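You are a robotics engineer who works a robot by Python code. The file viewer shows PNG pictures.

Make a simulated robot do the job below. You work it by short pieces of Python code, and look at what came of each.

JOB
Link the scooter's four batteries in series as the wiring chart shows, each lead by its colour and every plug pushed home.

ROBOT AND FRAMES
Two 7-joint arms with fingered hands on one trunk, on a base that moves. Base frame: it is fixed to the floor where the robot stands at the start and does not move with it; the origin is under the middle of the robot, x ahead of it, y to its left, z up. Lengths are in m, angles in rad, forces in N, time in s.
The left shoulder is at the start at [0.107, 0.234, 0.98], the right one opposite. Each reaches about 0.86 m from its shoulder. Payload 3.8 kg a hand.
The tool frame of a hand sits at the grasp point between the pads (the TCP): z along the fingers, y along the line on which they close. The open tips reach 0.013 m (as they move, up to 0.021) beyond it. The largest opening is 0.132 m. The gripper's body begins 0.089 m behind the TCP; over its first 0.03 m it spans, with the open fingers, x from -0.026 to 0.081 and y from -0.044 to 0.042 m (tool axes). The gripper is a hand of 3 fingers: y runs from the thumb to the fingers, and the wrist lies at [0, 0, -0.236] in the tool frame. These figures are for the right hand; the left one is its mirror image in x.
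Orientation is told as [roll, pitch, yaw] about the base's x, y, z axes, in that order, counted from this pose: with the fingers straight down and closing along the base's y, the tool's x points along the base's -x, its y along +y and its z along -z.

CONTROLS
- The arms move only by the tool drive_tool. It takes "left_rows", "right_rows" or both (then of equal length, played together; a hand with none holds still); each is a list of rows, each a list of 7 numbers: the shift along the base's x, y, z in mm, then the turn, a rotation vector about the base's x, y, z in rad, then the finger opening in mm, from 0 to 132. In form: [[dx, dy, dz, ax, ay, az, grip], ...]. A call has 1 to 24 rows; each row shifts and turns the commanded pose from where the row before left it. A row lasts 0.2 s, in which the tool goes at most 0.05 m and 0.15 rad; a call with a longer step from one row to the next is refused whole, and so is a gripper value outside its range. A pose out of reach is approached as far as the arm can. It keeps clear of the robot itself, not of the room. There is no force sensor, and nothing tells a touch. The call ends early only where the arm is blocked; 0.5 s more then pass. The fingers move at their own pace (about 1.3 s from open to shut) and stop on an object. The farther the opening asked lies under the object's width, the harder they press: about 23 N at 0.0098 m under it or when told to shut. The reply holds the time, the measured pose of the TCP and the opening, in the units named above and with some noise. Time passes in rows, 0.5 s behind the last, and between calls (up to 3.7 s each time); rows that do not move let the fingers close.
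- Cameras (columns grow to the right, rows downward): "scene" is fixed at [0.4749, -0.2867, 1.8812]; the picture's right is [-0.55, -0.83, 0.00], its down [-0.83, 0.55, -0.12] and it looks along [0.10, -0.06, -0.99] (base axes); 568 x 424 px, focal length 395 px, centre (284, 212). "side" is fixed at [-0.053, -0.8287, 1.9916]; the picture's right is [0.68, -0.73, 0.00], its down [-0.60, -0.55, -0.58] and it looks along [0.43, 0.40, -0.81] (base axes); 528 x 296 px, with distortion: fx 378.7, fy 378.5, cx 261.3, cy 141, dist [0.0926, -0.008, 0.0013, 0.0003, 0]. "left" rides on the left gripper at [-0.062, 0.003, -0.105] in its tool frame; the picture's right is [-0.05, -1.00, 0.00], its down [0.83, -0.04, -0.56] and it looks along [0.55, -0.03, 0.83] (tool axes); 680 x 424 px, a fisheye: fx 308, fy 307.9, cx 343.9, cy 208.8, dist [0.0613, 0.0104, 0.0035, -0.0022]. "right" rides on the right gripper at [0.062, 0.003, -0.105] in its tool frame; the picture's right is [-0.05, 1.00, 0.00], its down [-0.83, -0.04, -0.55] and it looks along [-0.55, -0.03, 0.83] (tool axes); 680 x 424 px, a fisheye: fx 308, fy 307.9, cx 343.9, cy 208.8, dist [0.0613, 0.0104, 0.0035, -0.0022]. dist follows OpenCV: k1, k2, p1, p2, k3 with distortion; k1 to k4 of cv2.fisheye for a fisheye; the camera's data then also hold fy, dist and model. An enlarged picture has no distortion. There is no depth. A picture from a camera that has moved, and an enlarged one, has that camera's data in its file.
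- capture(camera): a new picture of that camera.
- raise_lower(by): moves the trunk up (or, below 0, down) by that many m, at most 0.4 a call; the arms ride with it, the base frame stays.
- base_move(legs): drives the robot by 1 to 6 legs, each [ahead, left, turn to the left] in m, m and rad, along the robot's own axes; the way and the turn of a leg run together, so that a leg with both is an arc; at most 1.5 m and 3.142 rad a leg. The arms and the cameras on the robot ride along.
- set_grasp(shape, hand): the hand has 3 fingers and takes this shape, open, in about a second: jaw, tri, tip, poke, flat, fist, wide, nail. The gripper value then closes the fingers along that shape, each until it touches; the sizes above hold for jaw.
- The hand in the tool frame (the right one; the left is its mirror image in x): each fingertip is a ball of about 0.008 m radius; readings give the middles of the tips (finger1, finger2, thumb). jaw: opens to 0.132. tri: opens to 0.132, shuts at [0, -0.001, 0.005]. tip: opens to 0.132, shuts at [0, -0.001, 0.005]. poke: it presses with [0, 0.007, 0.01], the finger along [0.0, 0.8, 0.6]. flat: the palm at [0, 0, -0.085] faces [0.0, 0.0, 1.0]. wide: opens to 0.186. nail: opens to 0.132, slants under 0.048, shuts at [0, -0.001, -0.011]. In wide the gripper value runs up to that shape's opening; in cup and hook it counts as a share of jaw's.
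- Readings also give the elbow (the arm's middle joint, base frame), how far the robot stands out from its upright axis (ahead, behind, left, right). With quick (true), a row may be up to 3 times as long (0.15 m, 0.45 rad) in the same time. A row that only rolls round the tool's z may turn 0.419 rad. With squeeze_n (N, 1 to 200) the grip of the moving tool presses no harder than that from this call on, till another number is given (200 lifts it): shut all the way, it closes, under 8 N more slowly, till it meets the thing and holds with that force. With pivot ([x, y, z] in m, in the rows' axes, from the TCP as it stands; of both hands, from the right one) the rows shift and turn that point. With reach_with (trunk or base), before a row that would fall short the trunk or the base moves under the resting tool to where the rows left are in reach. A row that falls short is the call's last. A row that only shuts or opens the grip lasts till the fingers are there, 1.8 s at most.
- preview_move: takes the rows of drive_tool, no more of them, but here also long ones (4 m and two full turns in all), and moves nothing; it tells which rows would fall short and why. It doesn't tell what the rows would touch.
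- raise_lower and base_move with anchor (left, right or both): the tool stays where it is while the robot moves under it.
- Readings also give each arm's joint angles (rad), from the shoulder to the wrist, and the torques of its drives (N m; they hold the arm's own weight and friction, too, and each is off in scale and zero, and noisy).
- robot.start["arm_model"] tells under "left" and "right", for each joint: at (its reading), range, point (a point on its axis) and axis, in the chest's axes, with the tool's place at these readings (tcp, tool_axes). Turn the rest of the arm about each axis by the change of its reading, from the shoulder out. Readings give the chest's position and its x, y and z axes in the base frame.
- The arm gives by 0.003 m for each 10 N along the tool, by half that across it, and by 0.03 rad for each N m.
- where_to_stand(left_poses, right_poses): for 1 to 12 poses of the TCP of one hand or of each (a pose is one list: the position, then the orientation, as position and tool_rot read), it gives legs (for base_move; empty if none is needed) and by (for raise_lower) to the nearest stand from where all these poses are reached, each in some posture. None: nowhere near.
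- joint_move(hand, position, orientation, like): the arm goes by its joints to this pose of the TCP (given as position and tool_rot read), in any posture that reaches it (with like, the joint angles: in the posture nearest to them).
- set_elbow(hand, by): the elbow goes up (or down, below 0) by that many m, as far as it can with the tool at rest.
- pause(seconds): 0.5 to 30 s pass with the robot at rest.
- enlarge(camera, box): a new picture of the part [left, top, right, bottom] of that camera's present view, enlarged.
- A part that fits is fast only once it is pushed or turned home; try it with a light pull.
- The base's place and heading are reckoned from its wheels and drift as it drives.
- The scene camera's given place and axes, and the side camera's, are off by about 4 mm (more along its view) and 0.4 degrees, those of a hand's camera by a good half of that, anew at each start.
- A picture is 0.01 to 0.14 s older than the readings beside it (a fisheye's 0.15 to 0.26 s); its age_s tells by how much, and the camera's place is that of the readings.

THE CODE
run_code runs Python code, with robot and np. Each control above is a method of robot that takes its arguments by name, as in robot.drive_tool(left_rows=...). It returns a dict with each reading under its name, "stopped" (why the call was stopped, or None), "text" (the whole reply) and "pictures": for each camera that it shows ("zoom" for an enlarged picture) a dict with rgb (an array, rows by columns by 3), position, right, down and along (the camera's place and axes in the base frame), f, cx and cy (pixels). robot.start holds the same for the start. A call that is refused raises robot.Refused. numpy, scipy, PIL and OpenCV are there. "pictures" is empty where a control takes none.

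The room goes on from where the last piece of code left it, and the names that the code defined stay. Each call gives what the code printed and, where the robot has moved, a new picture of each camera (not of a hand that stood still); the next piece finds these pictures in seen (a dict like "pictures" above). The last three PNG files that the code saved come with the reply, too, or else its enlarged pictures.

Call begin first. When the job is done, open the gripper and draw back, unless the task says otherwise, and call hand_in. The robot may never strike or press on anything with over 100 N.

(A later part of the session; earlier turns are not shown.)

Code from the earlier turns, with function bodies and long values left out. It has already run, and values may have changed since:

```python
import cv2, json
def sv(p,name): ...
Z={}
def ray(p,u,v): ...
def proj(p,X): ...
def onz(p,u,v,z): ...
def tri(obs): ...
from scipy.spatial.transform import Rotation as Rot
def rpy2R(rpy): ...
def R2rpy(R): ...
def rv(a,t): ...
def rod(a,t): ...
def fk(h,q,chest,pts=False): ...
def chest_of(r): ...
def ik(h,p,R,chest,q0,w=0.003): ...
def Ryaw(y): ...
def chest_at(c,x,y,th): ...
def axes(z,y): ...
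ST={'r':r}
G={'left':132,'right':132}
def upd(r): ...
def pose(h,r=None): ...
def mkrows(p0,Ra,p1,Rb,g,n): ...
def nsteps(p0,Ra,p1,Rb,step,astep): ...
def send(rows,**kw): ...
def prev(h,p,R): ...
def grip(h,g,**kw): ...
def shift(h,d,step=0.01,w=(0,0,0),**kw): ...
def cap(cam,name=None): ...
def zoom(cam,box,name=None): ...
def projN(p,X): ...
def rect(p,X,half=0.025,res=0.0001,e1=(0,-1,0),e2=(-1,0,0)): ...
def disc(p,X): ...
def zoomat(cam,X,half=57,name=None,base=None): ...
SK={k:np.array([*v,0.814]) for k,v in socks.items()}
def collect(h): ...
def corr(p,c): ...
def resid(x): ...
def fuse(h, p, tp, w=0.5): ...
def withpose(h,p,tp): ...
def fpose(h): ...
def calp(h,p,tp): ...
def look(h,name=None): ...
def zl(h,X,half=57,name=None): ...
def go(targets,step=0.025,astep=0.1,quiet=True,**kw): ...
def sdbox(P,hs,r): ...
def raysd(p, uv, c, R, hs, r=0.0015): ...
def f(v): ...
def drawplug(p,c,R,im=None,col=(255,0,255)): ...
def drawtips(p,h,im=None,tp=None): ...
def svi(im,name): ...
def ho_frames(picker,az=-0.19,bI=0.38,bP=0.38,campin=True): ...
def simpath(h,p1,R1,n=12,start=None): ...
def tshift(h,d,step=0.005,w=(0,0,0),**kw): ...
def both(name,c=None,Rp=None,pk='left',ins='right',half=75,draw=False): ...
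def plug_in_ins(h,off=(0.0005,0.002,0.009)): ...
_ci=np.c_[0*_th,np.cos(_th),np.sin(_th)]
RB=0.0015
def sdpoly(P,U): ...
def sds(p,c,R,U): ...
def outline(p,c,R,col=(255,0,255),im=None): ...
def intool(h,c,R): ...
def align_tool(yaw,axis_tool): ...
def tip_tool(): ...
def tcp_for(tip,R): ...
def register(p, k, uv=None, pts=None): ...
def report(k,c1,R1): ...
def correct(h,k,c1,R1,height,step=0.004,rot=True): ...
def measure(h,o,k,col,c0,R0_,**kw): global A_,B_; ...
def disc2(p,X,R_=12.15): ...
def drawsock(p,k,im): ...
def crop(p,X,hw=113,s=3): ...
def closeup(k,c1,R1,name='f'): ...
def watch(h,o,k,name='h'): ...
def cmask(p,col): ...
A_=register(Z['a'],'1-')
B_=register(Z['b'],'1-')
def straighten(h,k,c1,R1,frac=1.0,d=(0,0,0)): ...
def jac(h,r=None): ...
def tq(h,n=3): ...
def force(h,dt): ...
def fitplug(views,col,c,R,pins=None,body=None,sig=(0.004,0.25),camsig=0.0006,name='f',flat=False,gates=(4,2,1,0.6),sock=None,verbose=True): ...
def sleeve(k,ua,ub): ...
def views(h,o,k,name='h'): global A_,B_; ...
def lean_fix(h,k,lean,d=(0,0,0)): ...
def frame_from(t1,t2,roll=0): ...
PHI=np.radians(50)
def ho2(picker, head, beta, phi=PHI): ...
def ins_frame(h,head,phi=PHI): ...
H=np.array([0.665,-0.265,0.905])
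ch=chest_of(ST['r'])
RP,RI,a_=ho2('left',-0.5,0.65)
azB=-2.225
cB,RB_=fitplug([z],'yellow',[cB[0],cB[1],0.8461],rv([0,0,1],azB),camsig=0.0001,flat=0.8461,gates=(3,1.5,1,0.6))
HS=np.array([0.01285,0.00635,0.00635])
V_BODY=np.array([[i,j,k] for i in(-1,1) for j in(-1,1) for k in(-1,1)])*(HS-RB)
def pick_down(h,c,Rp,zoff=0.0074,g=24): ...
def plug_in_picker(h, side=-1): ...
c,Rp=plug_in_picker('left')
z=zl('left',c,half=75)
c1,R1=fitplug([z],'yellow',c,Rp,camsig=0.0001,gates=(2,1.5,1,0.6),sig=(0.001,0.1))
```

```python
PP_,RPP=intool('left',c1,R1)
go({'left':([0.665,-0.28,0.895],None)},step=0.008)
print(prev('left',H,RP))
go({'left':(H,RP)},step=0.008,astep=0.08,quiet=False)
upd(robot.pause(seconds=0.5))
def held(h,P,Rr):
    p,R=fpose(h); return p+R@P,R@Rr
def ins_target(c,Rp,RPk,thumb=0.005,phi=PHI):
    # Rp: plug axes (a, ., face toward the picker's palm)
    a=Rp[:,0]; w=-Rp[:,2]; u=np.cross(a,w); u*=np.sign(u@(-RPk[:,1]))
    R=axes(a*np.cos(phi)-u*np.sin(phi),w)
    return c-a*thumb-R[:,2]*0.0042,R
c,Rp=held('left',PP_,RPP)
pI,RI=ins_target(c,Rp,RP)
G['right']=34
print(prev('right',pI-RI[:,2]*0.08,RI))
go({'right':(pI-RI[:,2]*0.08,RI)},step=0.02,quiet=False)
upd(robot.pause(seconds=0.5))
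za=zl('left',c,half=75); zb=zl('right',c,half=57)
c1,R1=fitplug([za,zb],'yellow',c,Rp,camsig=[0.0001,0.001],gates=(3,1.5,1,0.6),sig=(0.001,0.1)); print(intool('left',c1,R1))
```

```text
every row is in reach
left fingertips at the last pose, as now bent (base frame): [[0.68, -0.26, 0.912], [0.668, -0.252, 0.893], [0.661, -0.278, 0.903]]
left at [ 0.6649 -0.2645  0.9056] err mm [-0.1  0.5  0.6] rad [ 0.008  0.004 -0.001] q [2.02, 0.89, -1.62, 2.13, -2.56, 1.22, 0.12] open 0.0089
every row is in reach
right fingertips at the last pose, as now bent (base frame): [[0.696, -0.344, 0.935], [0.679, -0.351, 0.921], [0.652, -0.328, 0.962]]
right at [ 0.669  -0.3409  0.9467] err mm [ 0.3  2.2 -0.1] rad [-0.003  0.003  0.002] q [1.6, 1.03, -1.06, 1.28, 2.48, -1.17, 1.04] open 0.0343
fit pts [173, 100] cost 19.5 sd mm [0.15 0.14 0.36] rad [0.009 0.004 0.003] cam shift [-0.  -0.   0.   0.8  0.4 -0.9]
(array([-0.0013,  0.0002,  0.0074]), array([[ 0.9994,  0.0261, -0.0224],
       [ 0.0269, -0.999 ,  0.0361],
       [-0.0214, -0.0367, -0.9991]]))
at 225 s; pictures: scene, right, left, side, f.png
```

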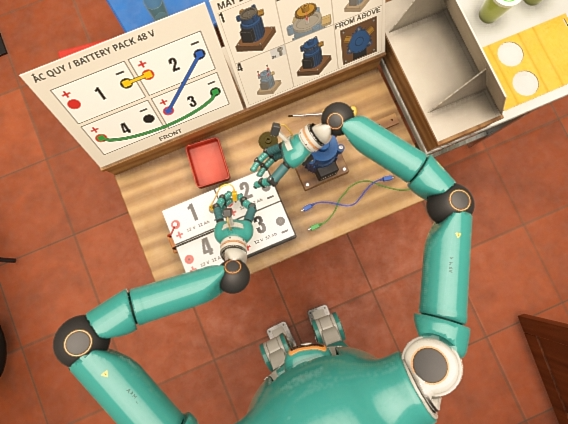

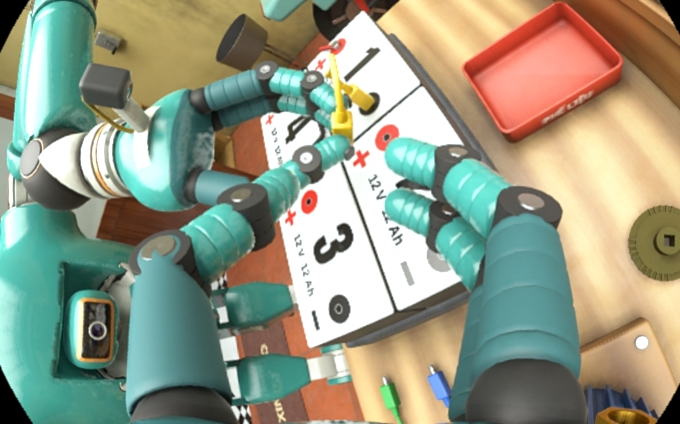

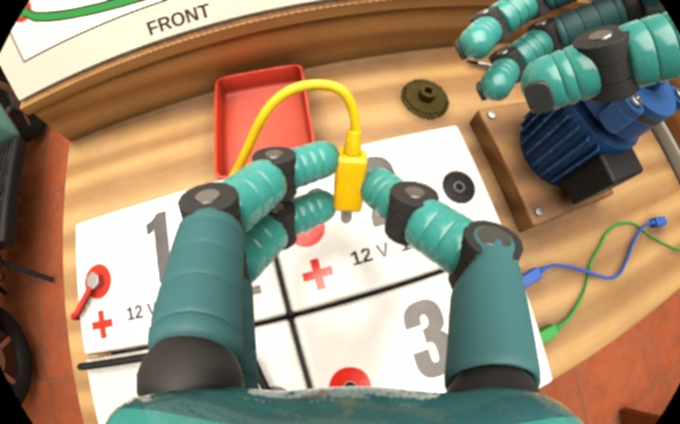

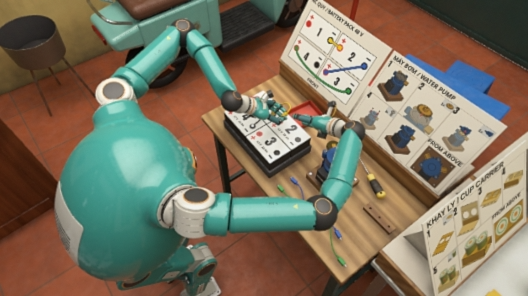

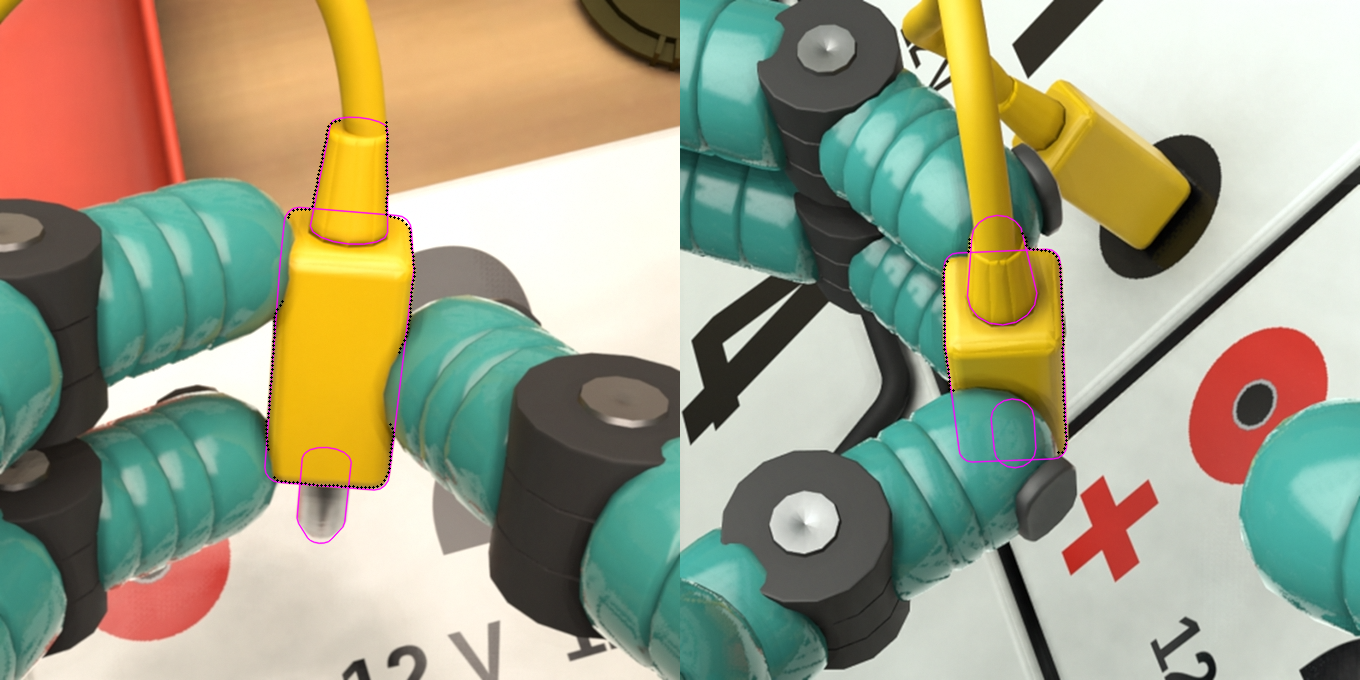

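```python
PP_,RPP=intool('left',c1,R1)
def ho_measure(pk,ins,col,name='f'):
    upd(robot.pause(seconds=0.5))
    c,Rp=held(pk,PP_,RPP)
    za=zl(pk,c,half=75); zb=zl(ins,c,half=70)
    c1,R1=fitplug([za,zb],col,c,Rp,camsig=[0.001,0.0001],gates=(3,1.5,1,0.6),sig=(0.002,0.02),name=name)
    print('in inserter',intool(ins,c1,R1)[0]*1000,'axis',intool(ins,c1,R1)[1][:,0])
    return c1,R1
def ho_step(pk,ins,c1,R1,back,step=0.008):
    pI,RI=ins_target(c1,R1,fpose(pk)[1]); p,R=fpose(ins)
    shift(ins,pI-RI[:,2]*back-p,step=step,w=Rot.from_matrix(RI@R.T).as_rotvec())
c1,R1=ho_measure('left','right','yellow',None)
ho_step('left','right',c1,R1,0.025)
c1,R1=ho_measure('left','right','yellow','f0')
ho_step('left','right',c1,R1,0.0,0.005)
c1,R1=ho_measure('left','right','yellow')
```

```text
fit pts [173, 81] cost 19.9 sd mm [0.19 0.63 0.52] rad [0.009 0.004 0.003] cam shift [-0.9 -0.4  0.6  0.   0.  -0. ]
in inserter [-4.5673 -0.6752 84.9749] axis [-0.7735 -0.0035  0.6338]
fit pts [171, 96] cost 22.2 sd mm [0.21 0.51 0.49] rad [0.009 0.005 0.003] cam shift [-0.9 -0.9  0.3  0.   0.  -0. ]
in inserter [-2.9707 -0.3644 33.7897] axis [-0.7652  0.0068  0.6438]
fit pts [80, 92] cost 25.0 sd mm [0.27 0.36 0.43] rad [0.012 0.01  0.007] cam shift [ 1.7 -1.1  0.8 -0.   0.  -0. ]
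in inserter [-2.4877 -0.6353  6.207 ] axis [-0.7716 -0.0342  0.6352]
at 230 s; pictures: scene, right, side, f0.png, f.png
```

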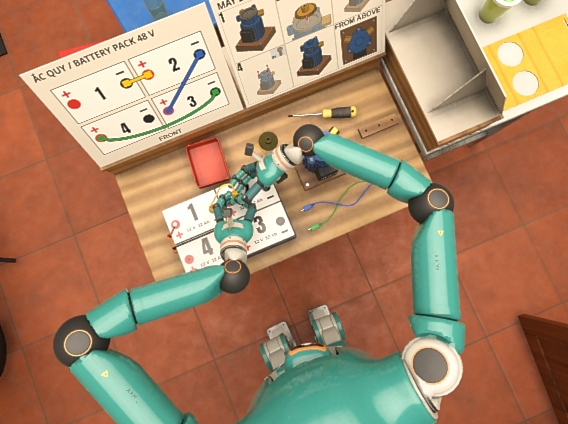

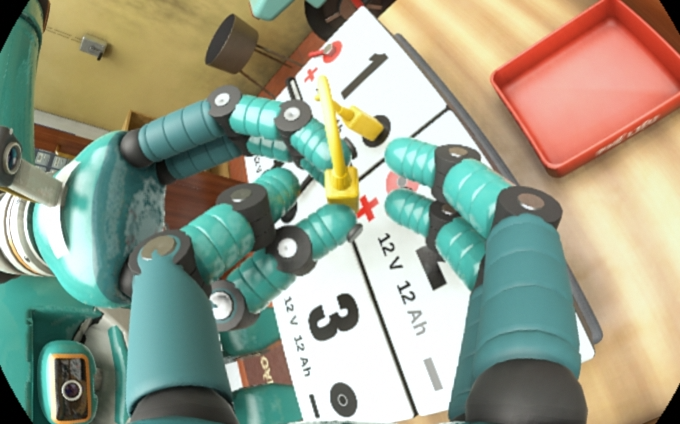

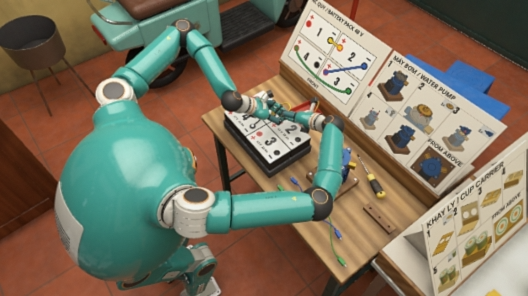

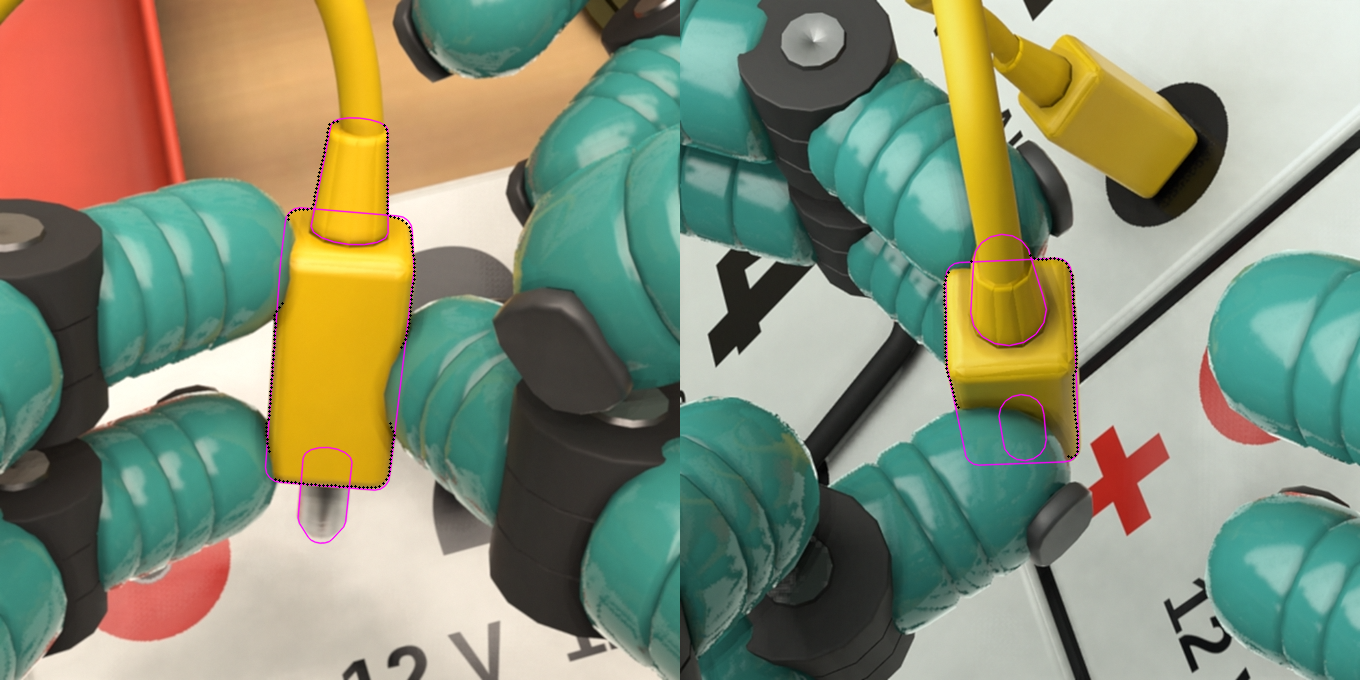

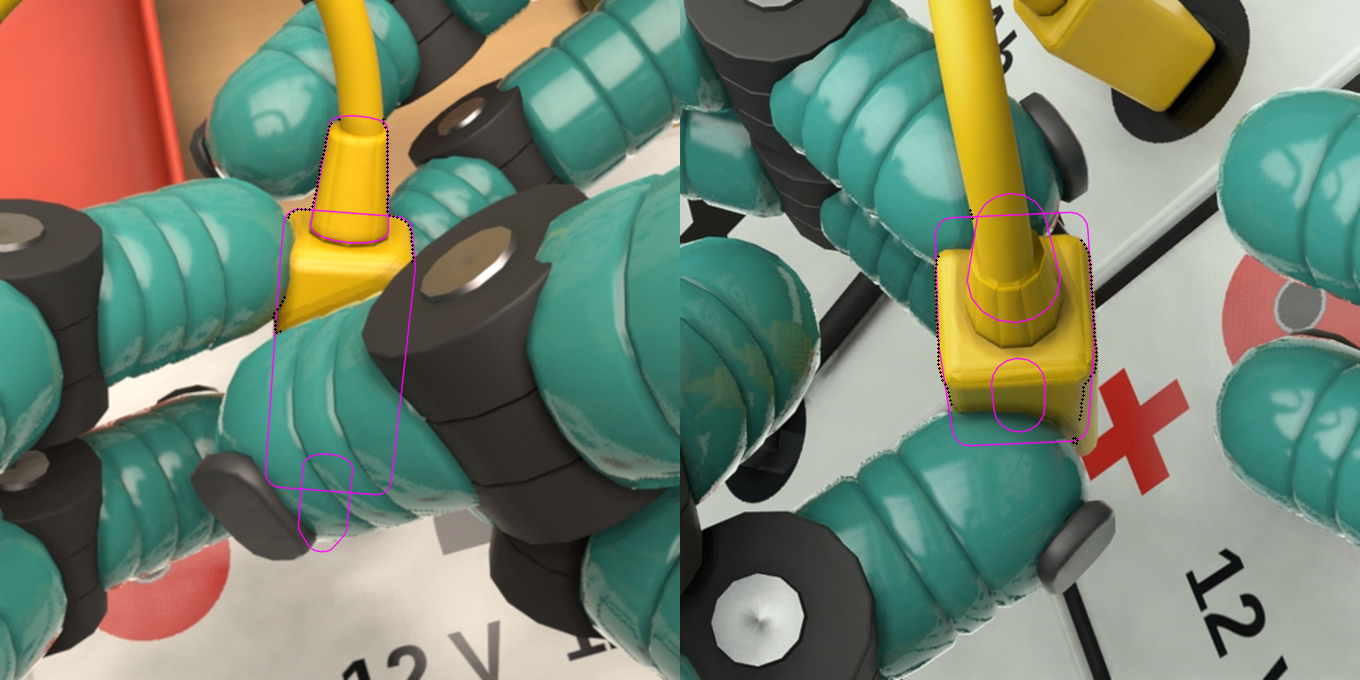

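```python
def ho_measure(pk,ins,col,name='f',d=(0,0,0),body=None,wait=True):
    if wait: upd(robot.pause(seconds=0.5))
    c,Rp=held(pk,PP_,RPP)
    za=zl(pk,c,half=75); zb=zl(ins,c,half=70); Z['za']=za; Z['zb']=zb
    # coarse search: slide the model in the inserter's picture to the best overlap with the colour mask
    m,occ=cmask(zb,col); k=zb['f']/((c-zb['position'])@zb['along'])
    Pb=projN(zb,c+V_BODY@Rp.T); Pb=(Pb[:,None]+_ci[None,:,1:]*RB*k).reshape(-1,2); T=np.zeros((680,680),'uint8'); cv2.fillConvexPoly(T,np.round(cv2.convexHull(Pb.astype('float32'))).astype('int32'),1)
    S_=np.where(m>0,1.0,np.where(occ,0.0,-1.0)).astype('float32'); ring=cv2.dilate(T,np.ones((17,17),'uint8'))-T
    sc=cv2.matchTemplate(cv2.copyMakeBorder(S_,50,50,50,50,cv2.BORDER_CONSTANT,value=0),T.astype('float32'),cv2.TM_CCORR)-cv2.matchTemplate(cv2.copyMakeBorder(m.astype('float32'),50,50,50,50,cv2.BORDER_CONSTANT,value=0),ring.astype('float32'),cv2.TM_CCORR)
    iy,ix=np.unravel_index(sc.argmax(),sc.shape); e=((ix-50)*zb['right']+(iy-50)*zb['down'])/k; print('coarse mm',(e*1000).round(1))
    c1,R1=fitplug([dict(za,position=za['position']+e),zb],col,c+e,Rp,camsig=[0.0007,0.0001],gates=(1.5,1,0.6),sig=(0.001,0.01),name=name,body=body)
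    ci,Ri=intool(ins,c1,R1); print('in inserter',ci*1000,'axis',Ri[:,0])
    return c1,R1
c1,R1=ho_measure('left','right','yellow',None,wait=False)
ho_step('left','right',c1,R1,0.0,0.005)
c1,R1=ho_measure('left','right','yellow')
```

```text
coarse mm [1.  1.5 0.6]
fit pts [80, 95] cost 32.0 sd mm [0.23 0.31 0.36] rad [0.009 0.006 0.006] cam shift [ 0.8 -0.8  0.3 -0.   0.  -0. ]
in inserter [-2.0555 -0.6566  7.9109] axis [-0.7697 -0.0261  0.6378]
coarse mm [1.1 1.6 0.7]
fit pts [60, 77] cost 14.4 sd mm [0.26 0.34 0.4 ] rad [0.009 0.005 0.008] cam shift [ 0.3 -0.6 -0.2 -0.   0.   0. ]
in inserter [-4.3843 -0.02    8.5587] axis [-0.7632  0.0294  0.6454]
at 231 s; pictures: scene, side, f.png
```

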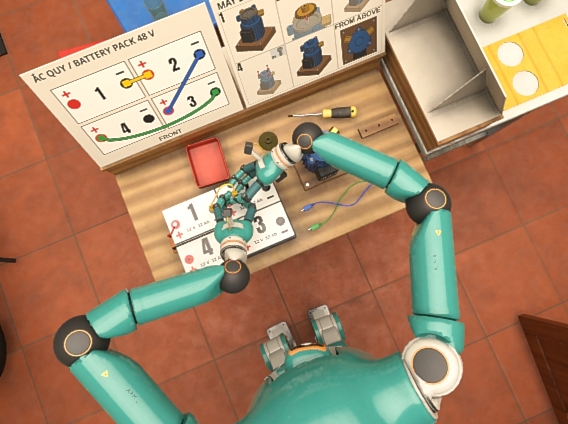

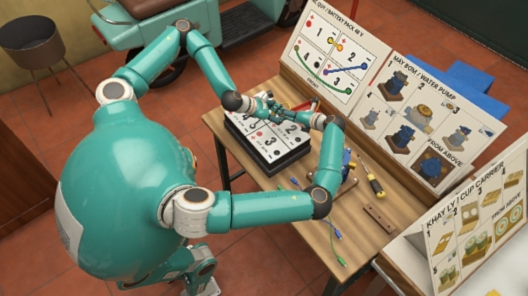

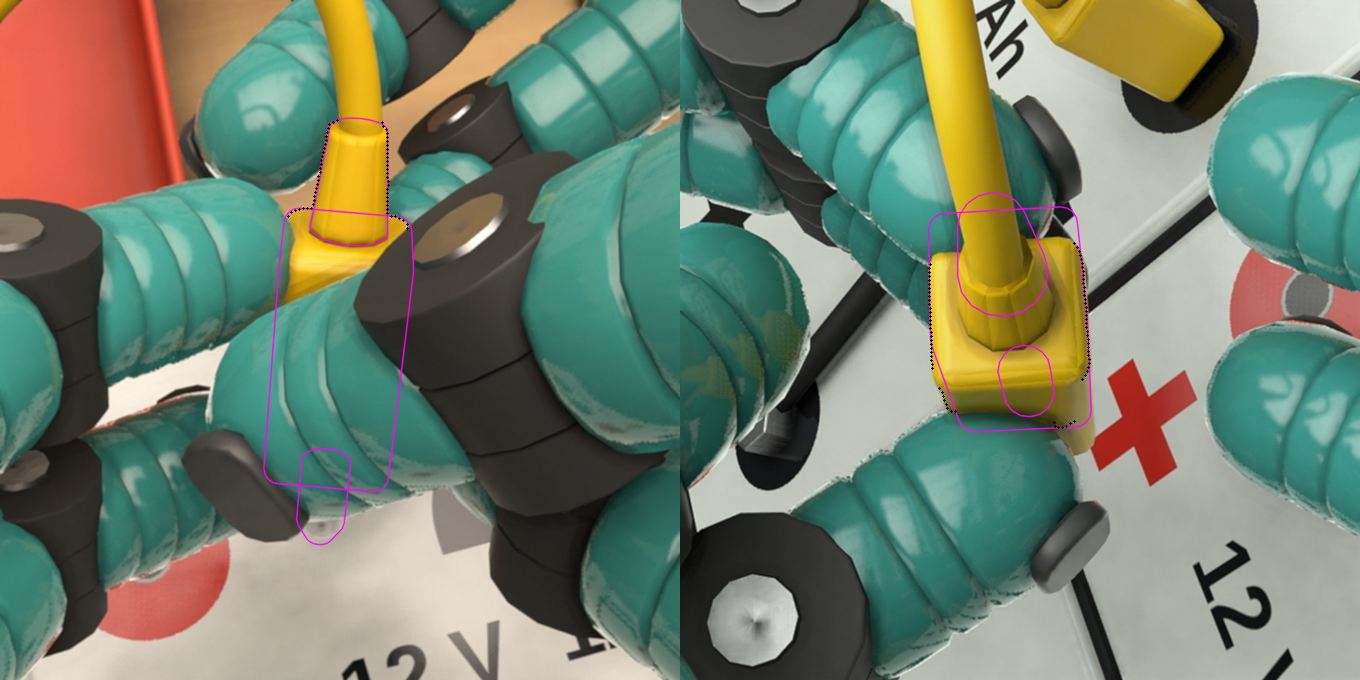

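```python
c,Rp=held('left',PP_,RPP); a=Rp[:,0]; w=-Rp[:,2]; u=np.cross(a,w); u*=np.sign(u@(-fpose('left')[1][:,1]))
def onplane(p,uv,X0,n):
    o,d=ray(p,*uv); return o+d*((X0-o)@n)/(d@n)
print(ST['r']['right_fingertips'])
for n,uv in [('upper',(259,128)),('lower',(447,209))]:
    X=onplane(Z['za'],uv,c+w*0.025,w)-c; print(n,'a,u',(np.array([X@a,X@u])*1000).round(1))
p,R=fpose('right')
for t in ST['r']['right_fingertips']:
    X=p+R@np.array(t)-c; print('by readings',(np.array([X@a,X@u,X@w])*1000).round(1))
c1,R1=fitplug([Z['za'],Z['zb']],'yellow',c,Rp,camsig=[0.001,0.0001],gates=(1.0,0.6),sig=(0.002,0.01),body={1:[(265,252),(380,238),(405,454),(414,430),(251,300),(404,270)]})
print(intool('right',c1,R1))
```

```text
[[0.012, 0.0252, 0.0054], [-0.0115, 0.0253, 0.0048], [0.0007, -0.0263, 0.0035]]
upper a,u [-14.  -10.2]
lower a,u [-6.4 11.7]
by readings [-14.7  -9.8  25.4]
by readings [ 2.9  5.8 25. ]
by readings [ -8.6  -1.  -26.3]
fit pts [61, 89] cost 23.7 sd mm [0.23 0.37 0.41] rad [0.007 0.004 0.006] cam shift [ 0.3 -2.  -0.1 -0.   0.  -0. ]
(array([-0.0062,  0.0001,  0.006 ]), array([[-0.7615, -0.6476, -0.0277],
       [ 0.0279,  0.01  , -0.9996],
       [ 0.6476, -0.7619,  0.0105]]))
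at 231 s; pictures: f.png
```

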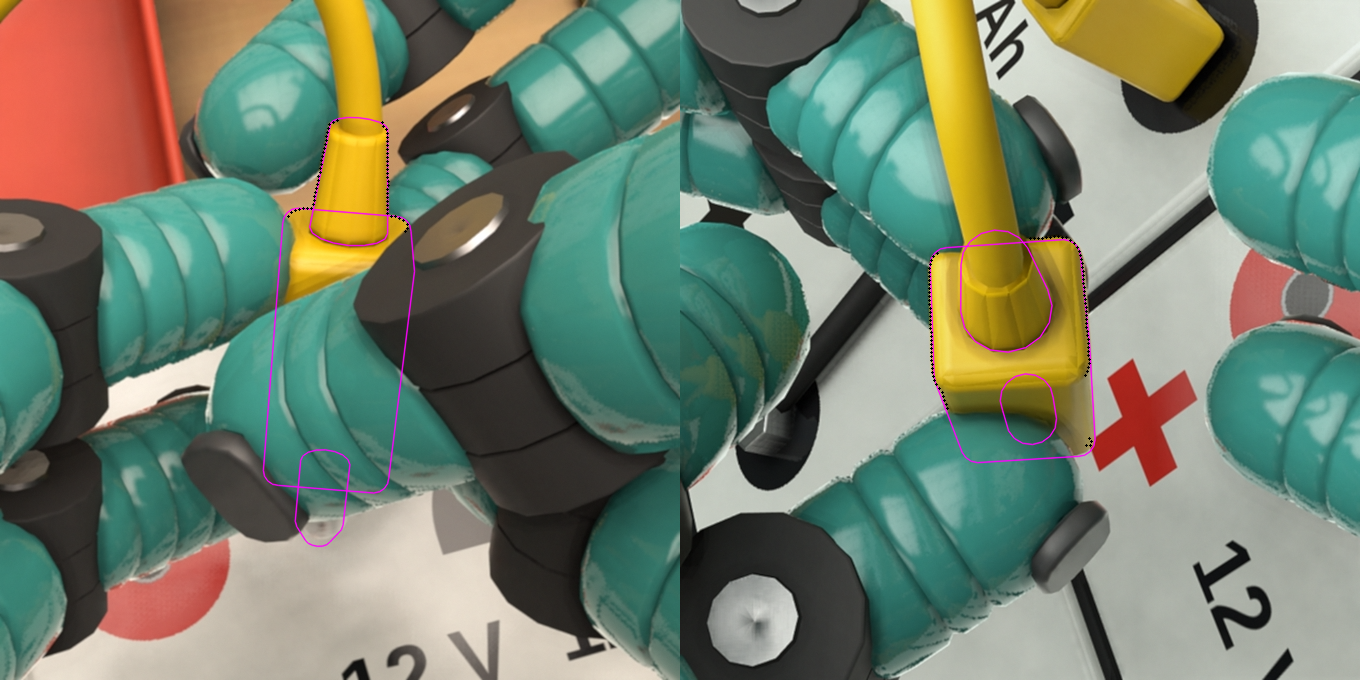

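```python
def plug_axes(pk):
    c,Rp=held(pk,PP_,RPP); a=Rp[:,0]; w=-Rp[:,2]; u=np.cross(a,w); u*=np.sign(u@(-fpose(pk)[1][:,1])); return c,a,u,w
def tips_on_plug(pk,ins):
    c,a,u,w=plug_axes(pk); p,R=fpose(ins)
    T=np.array([[(p+R@np.array(t)-c)@e for e in (a,u,w)] for t in ST['r'][ins+'_fingertips']])*1000; print('tips a,u,w',T.round(1).tolist()); return T
def ho_view(pk,ins,name='h',draw=True):
    c,Rp=held(pk,PP_,RPP); za=zl(pk,c,half=75); zb=zl(ins,c,half=70); Z['za']=za; Z['zb']=zb
    svi(np.hstack([drawtips(za,ins) if draw else za['rgb'],outline(zb,c,Rp) if draw else zb['rgb']]),name)
shift('right',u*0.0021+a*0.0005)
grip('right',22); upd(robot.pause(seconds=0.5))
tips_on_plug('left','right'); ho_view('left','right','h0')
r=grip('right',0,squeeze_n=6); r=upd(robot.pause(seconds=0.5)); print(r['right_opening'],r['right_fingertips'])
tips_on_plug('left','right'); ho_view('left','right',draw=False)
```

```text
tips a,u,w [[-14.0, -7.9, 18.4], [3.7, 6.8, 17.5], [-7.9, 0.2, -20.6]]
0.0091 [[0.0119, 0.0111, 0.0059], [-0.012, 0.0136, 0.0068], [0.0004, -0.014, 0.0039]]
tips a,u,w [[-13.8, -8.9, 11.2], [5.1, 5.8, 13.1], [-6.9, -0.1, -14.1]]
at 234 s; pictures: scene, right, side, h0.png, h.png
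```

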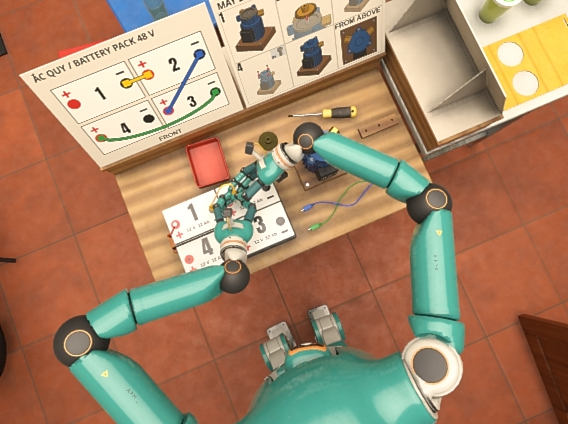

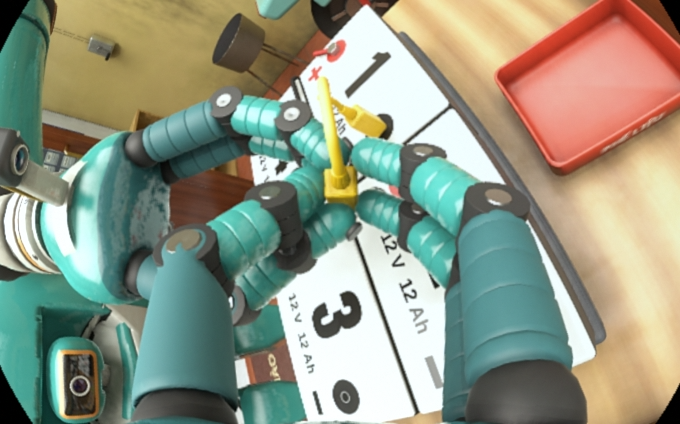

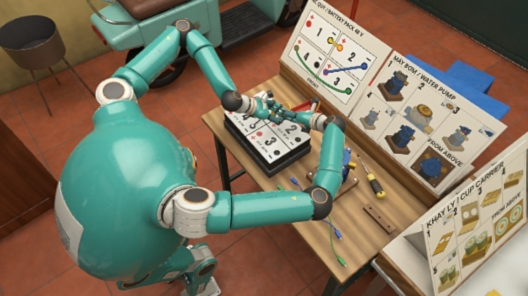

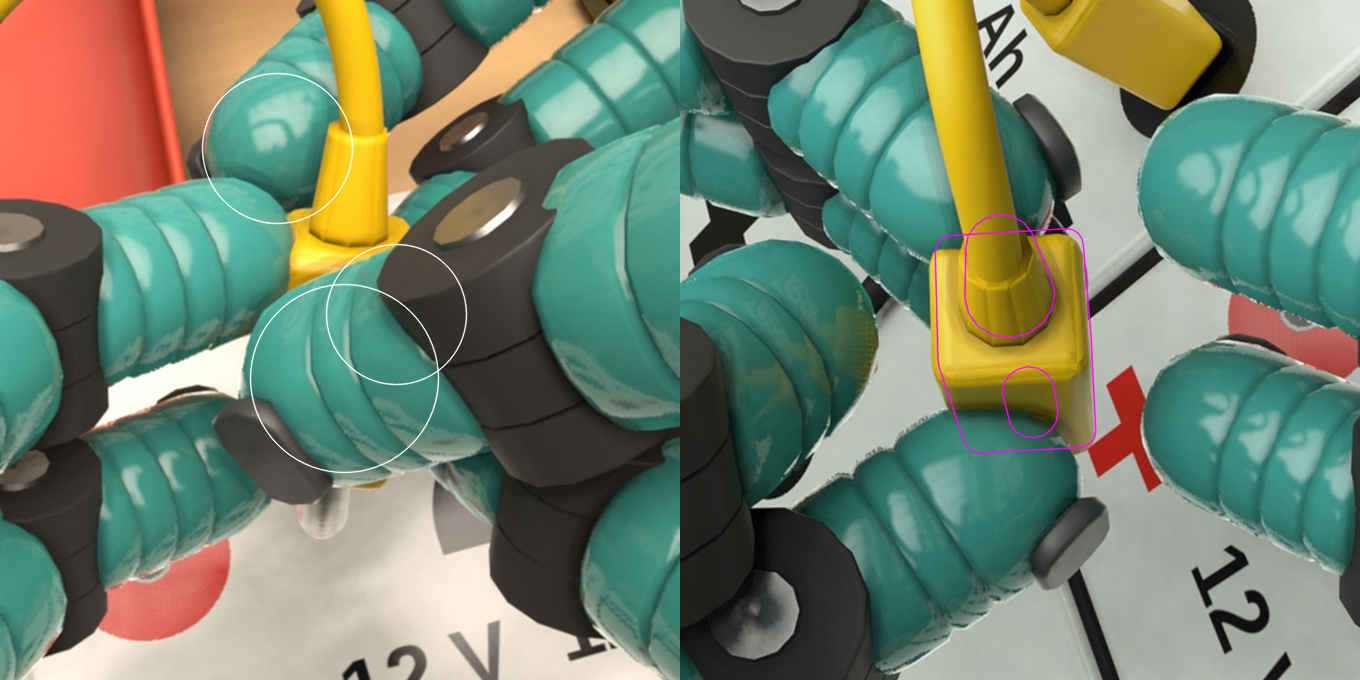

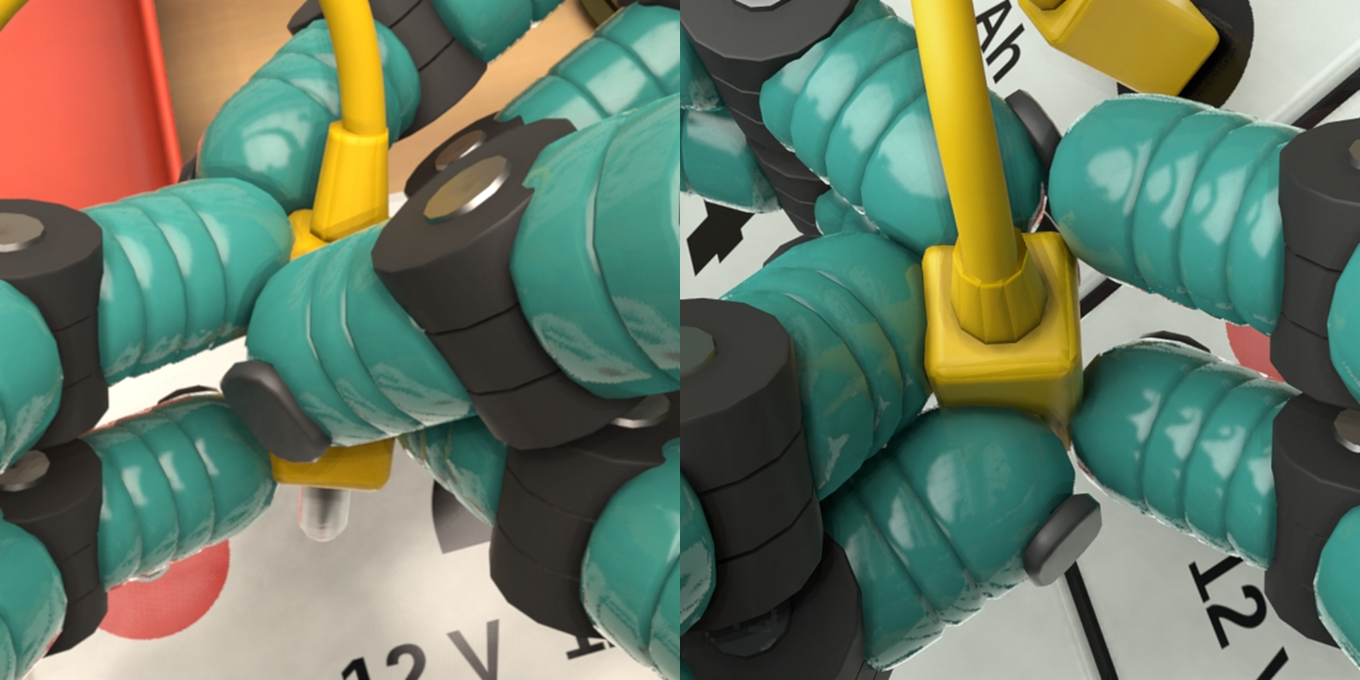

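```python
grip('right',20)
shift('right',u*0.0016-a*0.0003)
r=grip('right',0,squeeze_n=6); r=upd(robot.pause(seconds=0.5)); print(r['right_opening'],r['right_fingertips'])
tips_on_plug('left','right'); ho_view('left','right','h0',draw=False)
```

```text
0.0105 [[0.0122, 0.0121, 0.0054], [-0.0119, 0.0133, 0.0045], [-0.0002, -0.013, 0.004]]
tips a,u,w [[-13.5, -7.2, 13.0], [4.4, 9.0, 13.7], [-5.5, 1.8, -12.3]]
at 238 s; pictures: scene, side, h0.png
```

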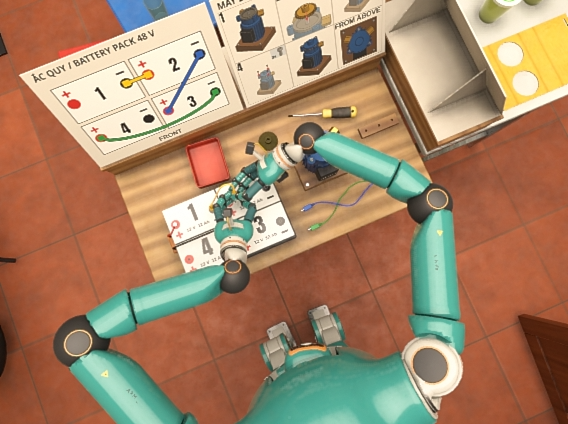

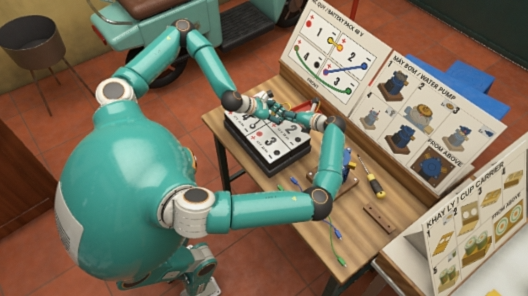

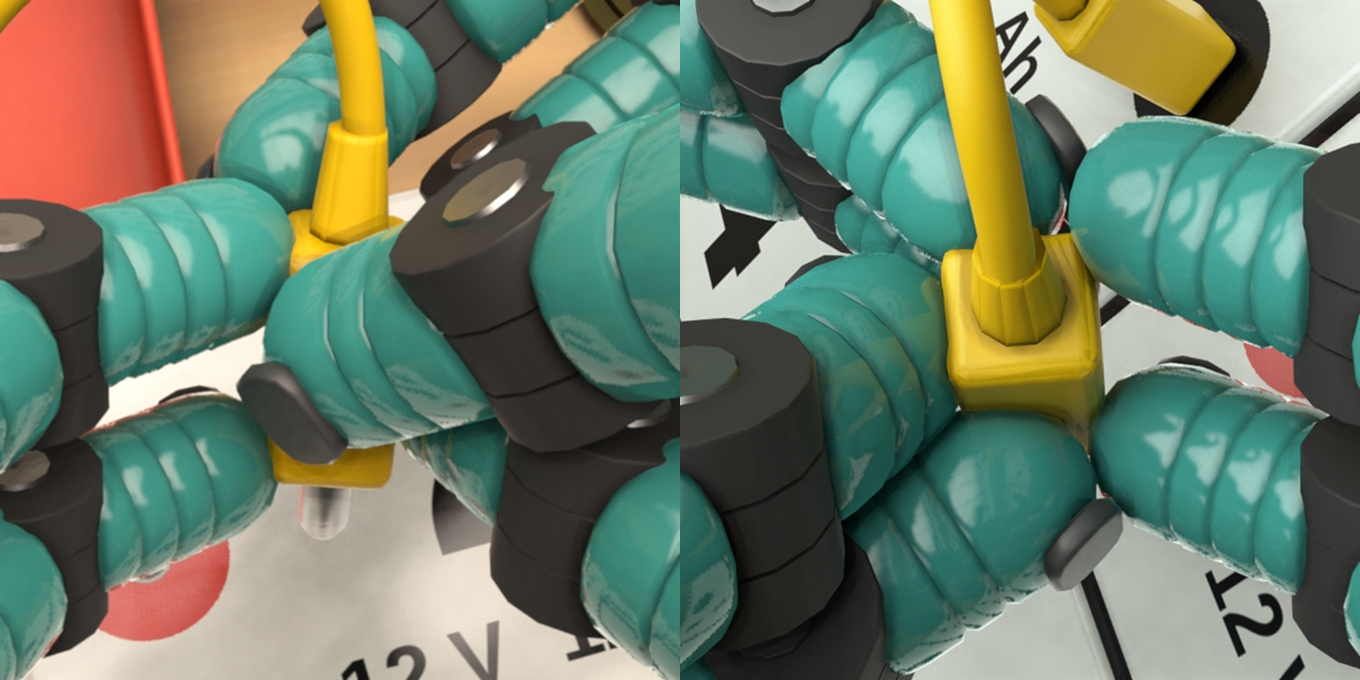

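```python
def hand_off(pk,ins,col,sq=12):
    global PI_,RPI
    r=grip(ins,0,squeeze_n=sq); print(r[ins+'_opening'],r[ins+'_fingertips'])
    c,Rp=held(pk,PP_,RPP); PI_,RPI=intool(ins,c,Rp)
    r=grip(pk,32); r=upd(robot.pause(seconds=0.5)); print(r[ins+'_opening'],r[ins+'_fingertips'])
    tshift(pk,[0,0,-0.07],step=0.01); r=upd(robot.pause(seconds=0.5)); print(r[ins+'_opening'],r[ins+'_fingertips'])
    c,Rp=held(ins,PI_,RPI); za=zl(pk,c,half=57); zb=zl(ins,c,half=70); Z['za']=za; Z['zb']=zb
    c1,R1=fitplug([za,zb],col,c,Rp,camsig=[0.001,0.0001],gates=(2.5,1.5,1,0.6),sig=(0.002,0.1))
    print('before',PI_*1000,RPI[:,0]); PI_,RPI=intool(ins,c1,R1); print('after',PI_*1000,RPI[:,0])
hand_off('left','right','yellow')
```

```text
0.0099 [[0.0122, 0.0121, 0.0054], [-0.0119, 0.0133, 0.0045], [-0.0002, -0.013, 0.004]]
0.0094 [[0.0122, 0.0121, 0.0054], [-0.0119, 0.0133, 0.0045], [-0.0003, -0.012, 0.004]]
0.0094 [[0.0122, 0.0121, 0.0054], [-0.0119, 0.0133, 0.0045], [-0.0003, -0.012, 0.004]]
fit pts [123, 117] cost 26.8 sd mm [0.23 0.33 0.36] rad [0.01  0.007 0.003] cam shift [-0.   0.  -1.3  0.   0.   0. ]
before [-2.9292 -0.5668  8.8138] [-0.7649  0.025   0.6436]
after [-3.96    0.2456  9.0358] [-0.7723  0.0046  0.6352]
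at 243 s; pictures: scene, left, side, f.png
```

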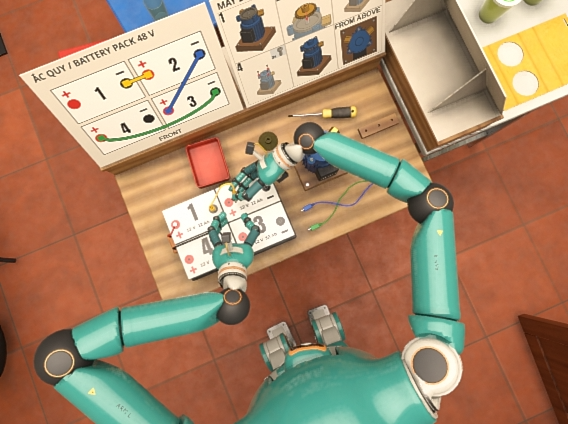

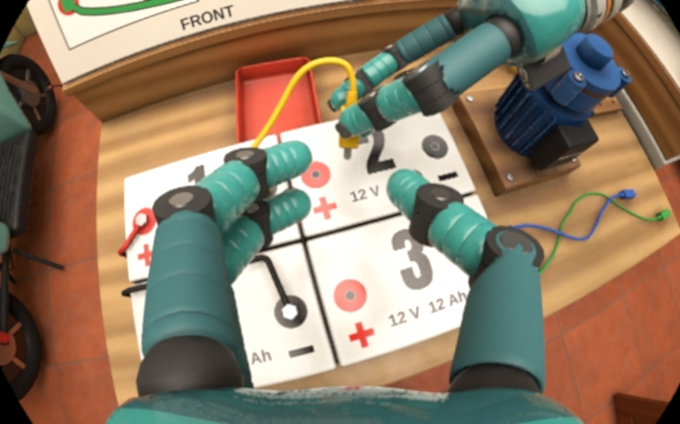

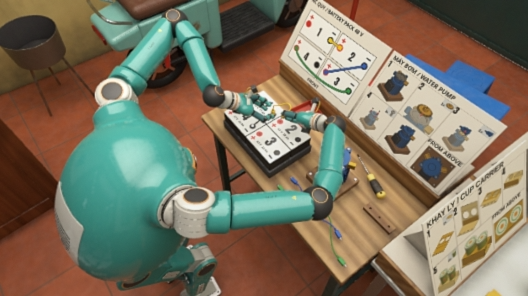

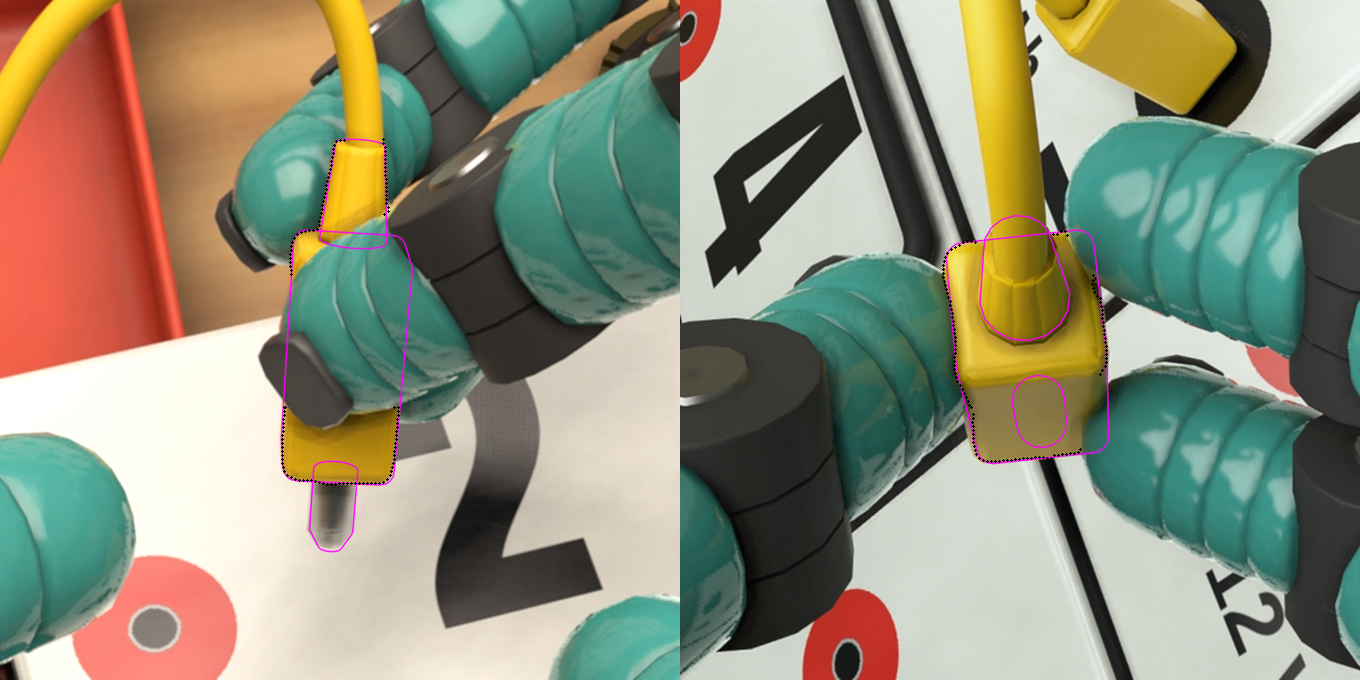

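```python
def ins_pose(h,k,head,height):
    R=ins_frame(h,head); a=R@RPI[:,0]; w=np.cross(a,[0,0,-1.]); R=Rot.from_rotvec(w*np.arcsin(np.linalg.norm(w))/max(np.linalg.norm(w),1e-9)).as_matrix()@R
    return SK[k]+[0,0,height]-R@(PI_+RPI[:,0]*0.0228),R
def obs_pose(h,k,head,beta=0.6,dist=0.14,ht=0.04):
    RP,_,_=ho2(h,head,beta); return SK[k]-dist*np.array([np.cos(head),np.sin(head),0])+[0,0,ht],RP
po,Ro=obs_pose('left','2+',-0.4); print(prev('left',po,Ro))
pi_,Ri=ins_pose('right','2+',1.25,0.008); print(prev('right',pi_,Ri))
go({'left':(po+[0,0,0.03],Ro)},step=0.015); go({'left':(po,Ro)},quiet=False)
go({'right':(pi_+[0,0,0.02],Ri)},step=0.008,astep=0.08)
go({'right':(pi_,Ri)},step=0.006,quiet=False)
def measure(h,o,k,col,gates=(2.5,1.5,1,0.6),name='f',sock=None,update=True,**kw):
    global A_,B_,PI_,RPI
    upd(robot.pause(seconds=0.5))
    a=zl(o,SK[k]+[0,0,0.015],half=57); b=zl(h,SK[k]+[0,0,0.015],half=70); Z['a']=a; Z['b']=b
    A_=register(a,k); B_=register(b,k)
    c,Rp=held(h,PI_,RPI); c=c+B_['position']-b['position']
    c1,R1=fitplug([A_,B_],col,c,Rp,camsig=0.0002,gates=gates,name=None,sig=(0.002,0.05),sock=sock,**kw); report(k,c1,R1)
    P,Rr=intool(h,c1-(B_['position']-b['position']),R1); print('in hand',(P*1000).round(1),Rr[:,0].round(3),ST['r'][h+'_opening'],'tq',ST['r'][h+'_joint torques'])
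    if update: PI_,RPI=P,Rr
    a=crop(A_,SK[k]+[0,0,0.014],170,2); svi(np.hstack([drawsock(a,k,outline(a,c1,R1)),drawsock(B_,k,outline(B_,c1,R1))]),name)
    return c1,R1
c1,R1=measure('right','left','2+','yellow')
```

```text
left hand would fall short: row 4 (row 4: joint 3, 4 at its end (1 is at the shoulder); short by 0.018 m and 0.017 rad; the last pose is in reach with the trunk moved by 0.05 m; with reach_with the robot looks for a place from which the rows are in reach)
left fingertips at the last pose, as now bent (base frame): [[0.567, -0.172, 0.886], [0.555, -0.167, 0.866], [0.541, -0.215, 0.877]]
every row is in reach
right fingertips at the last pose, as now bent (base frame): [[0.69, -0.241, 0.886], [0.687, -0.256, 0.868], [0.665, -0.242, 0.878]]
left at [ 0.5674 -0.204   0.9203] err mm [ 19.3 -14.5  10.6] rad [ 0.009  0.011 -0.029] q [2.96, 0.3, -2.56, 2.51, -2.75, 1.03, 1.49] open 0.031
left at [ 0.5653 -0.2011  0.9092] err mm [ 17.2 -11.6  29.6] rad [ 0.008  0.01  -0.019] q [2.93, 0.26, -2.56, 2.51, -2.74, 1.06, 1.53] open 0.031
right at [ 0.6759 -0.2508  0.8779] err mm [ 0.4 -2.5 -1.3] rad [-0.002 -0.001 -0.002] q [1.66, 0.95, -1.23, 1.57, 2.0, -0.72, 0.86] open 0.0094
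  disc n 162 of 162 res 0.03
  reg 2+ [0.24 0.16 0.14]
  disc n 63 of 64 res 0.03
  reg 2+ [1.3  0.78 0.31]
fit pts [89, 119] cost 28.5 sd mm [0.19 0.15 0.27] rad [0.011 0.006 0.004] cam shift [ 0.1  0.2  0.1 -0.1 -0.2 -0.1]
tip-socket mm [ 1.28 -1.18  7.25] axis [-0.004  0.024 -1.   ] tilt deg 1.4
in hand [-4.   0.2  8.9] [-0.757 -0.008  0.654] 0.0094 tq [20.75, 6.96, 7.48, 0.92, 0.22, 0.42, 0.04]
at 251 s; pictures: scene, right, left, side, f.png
```

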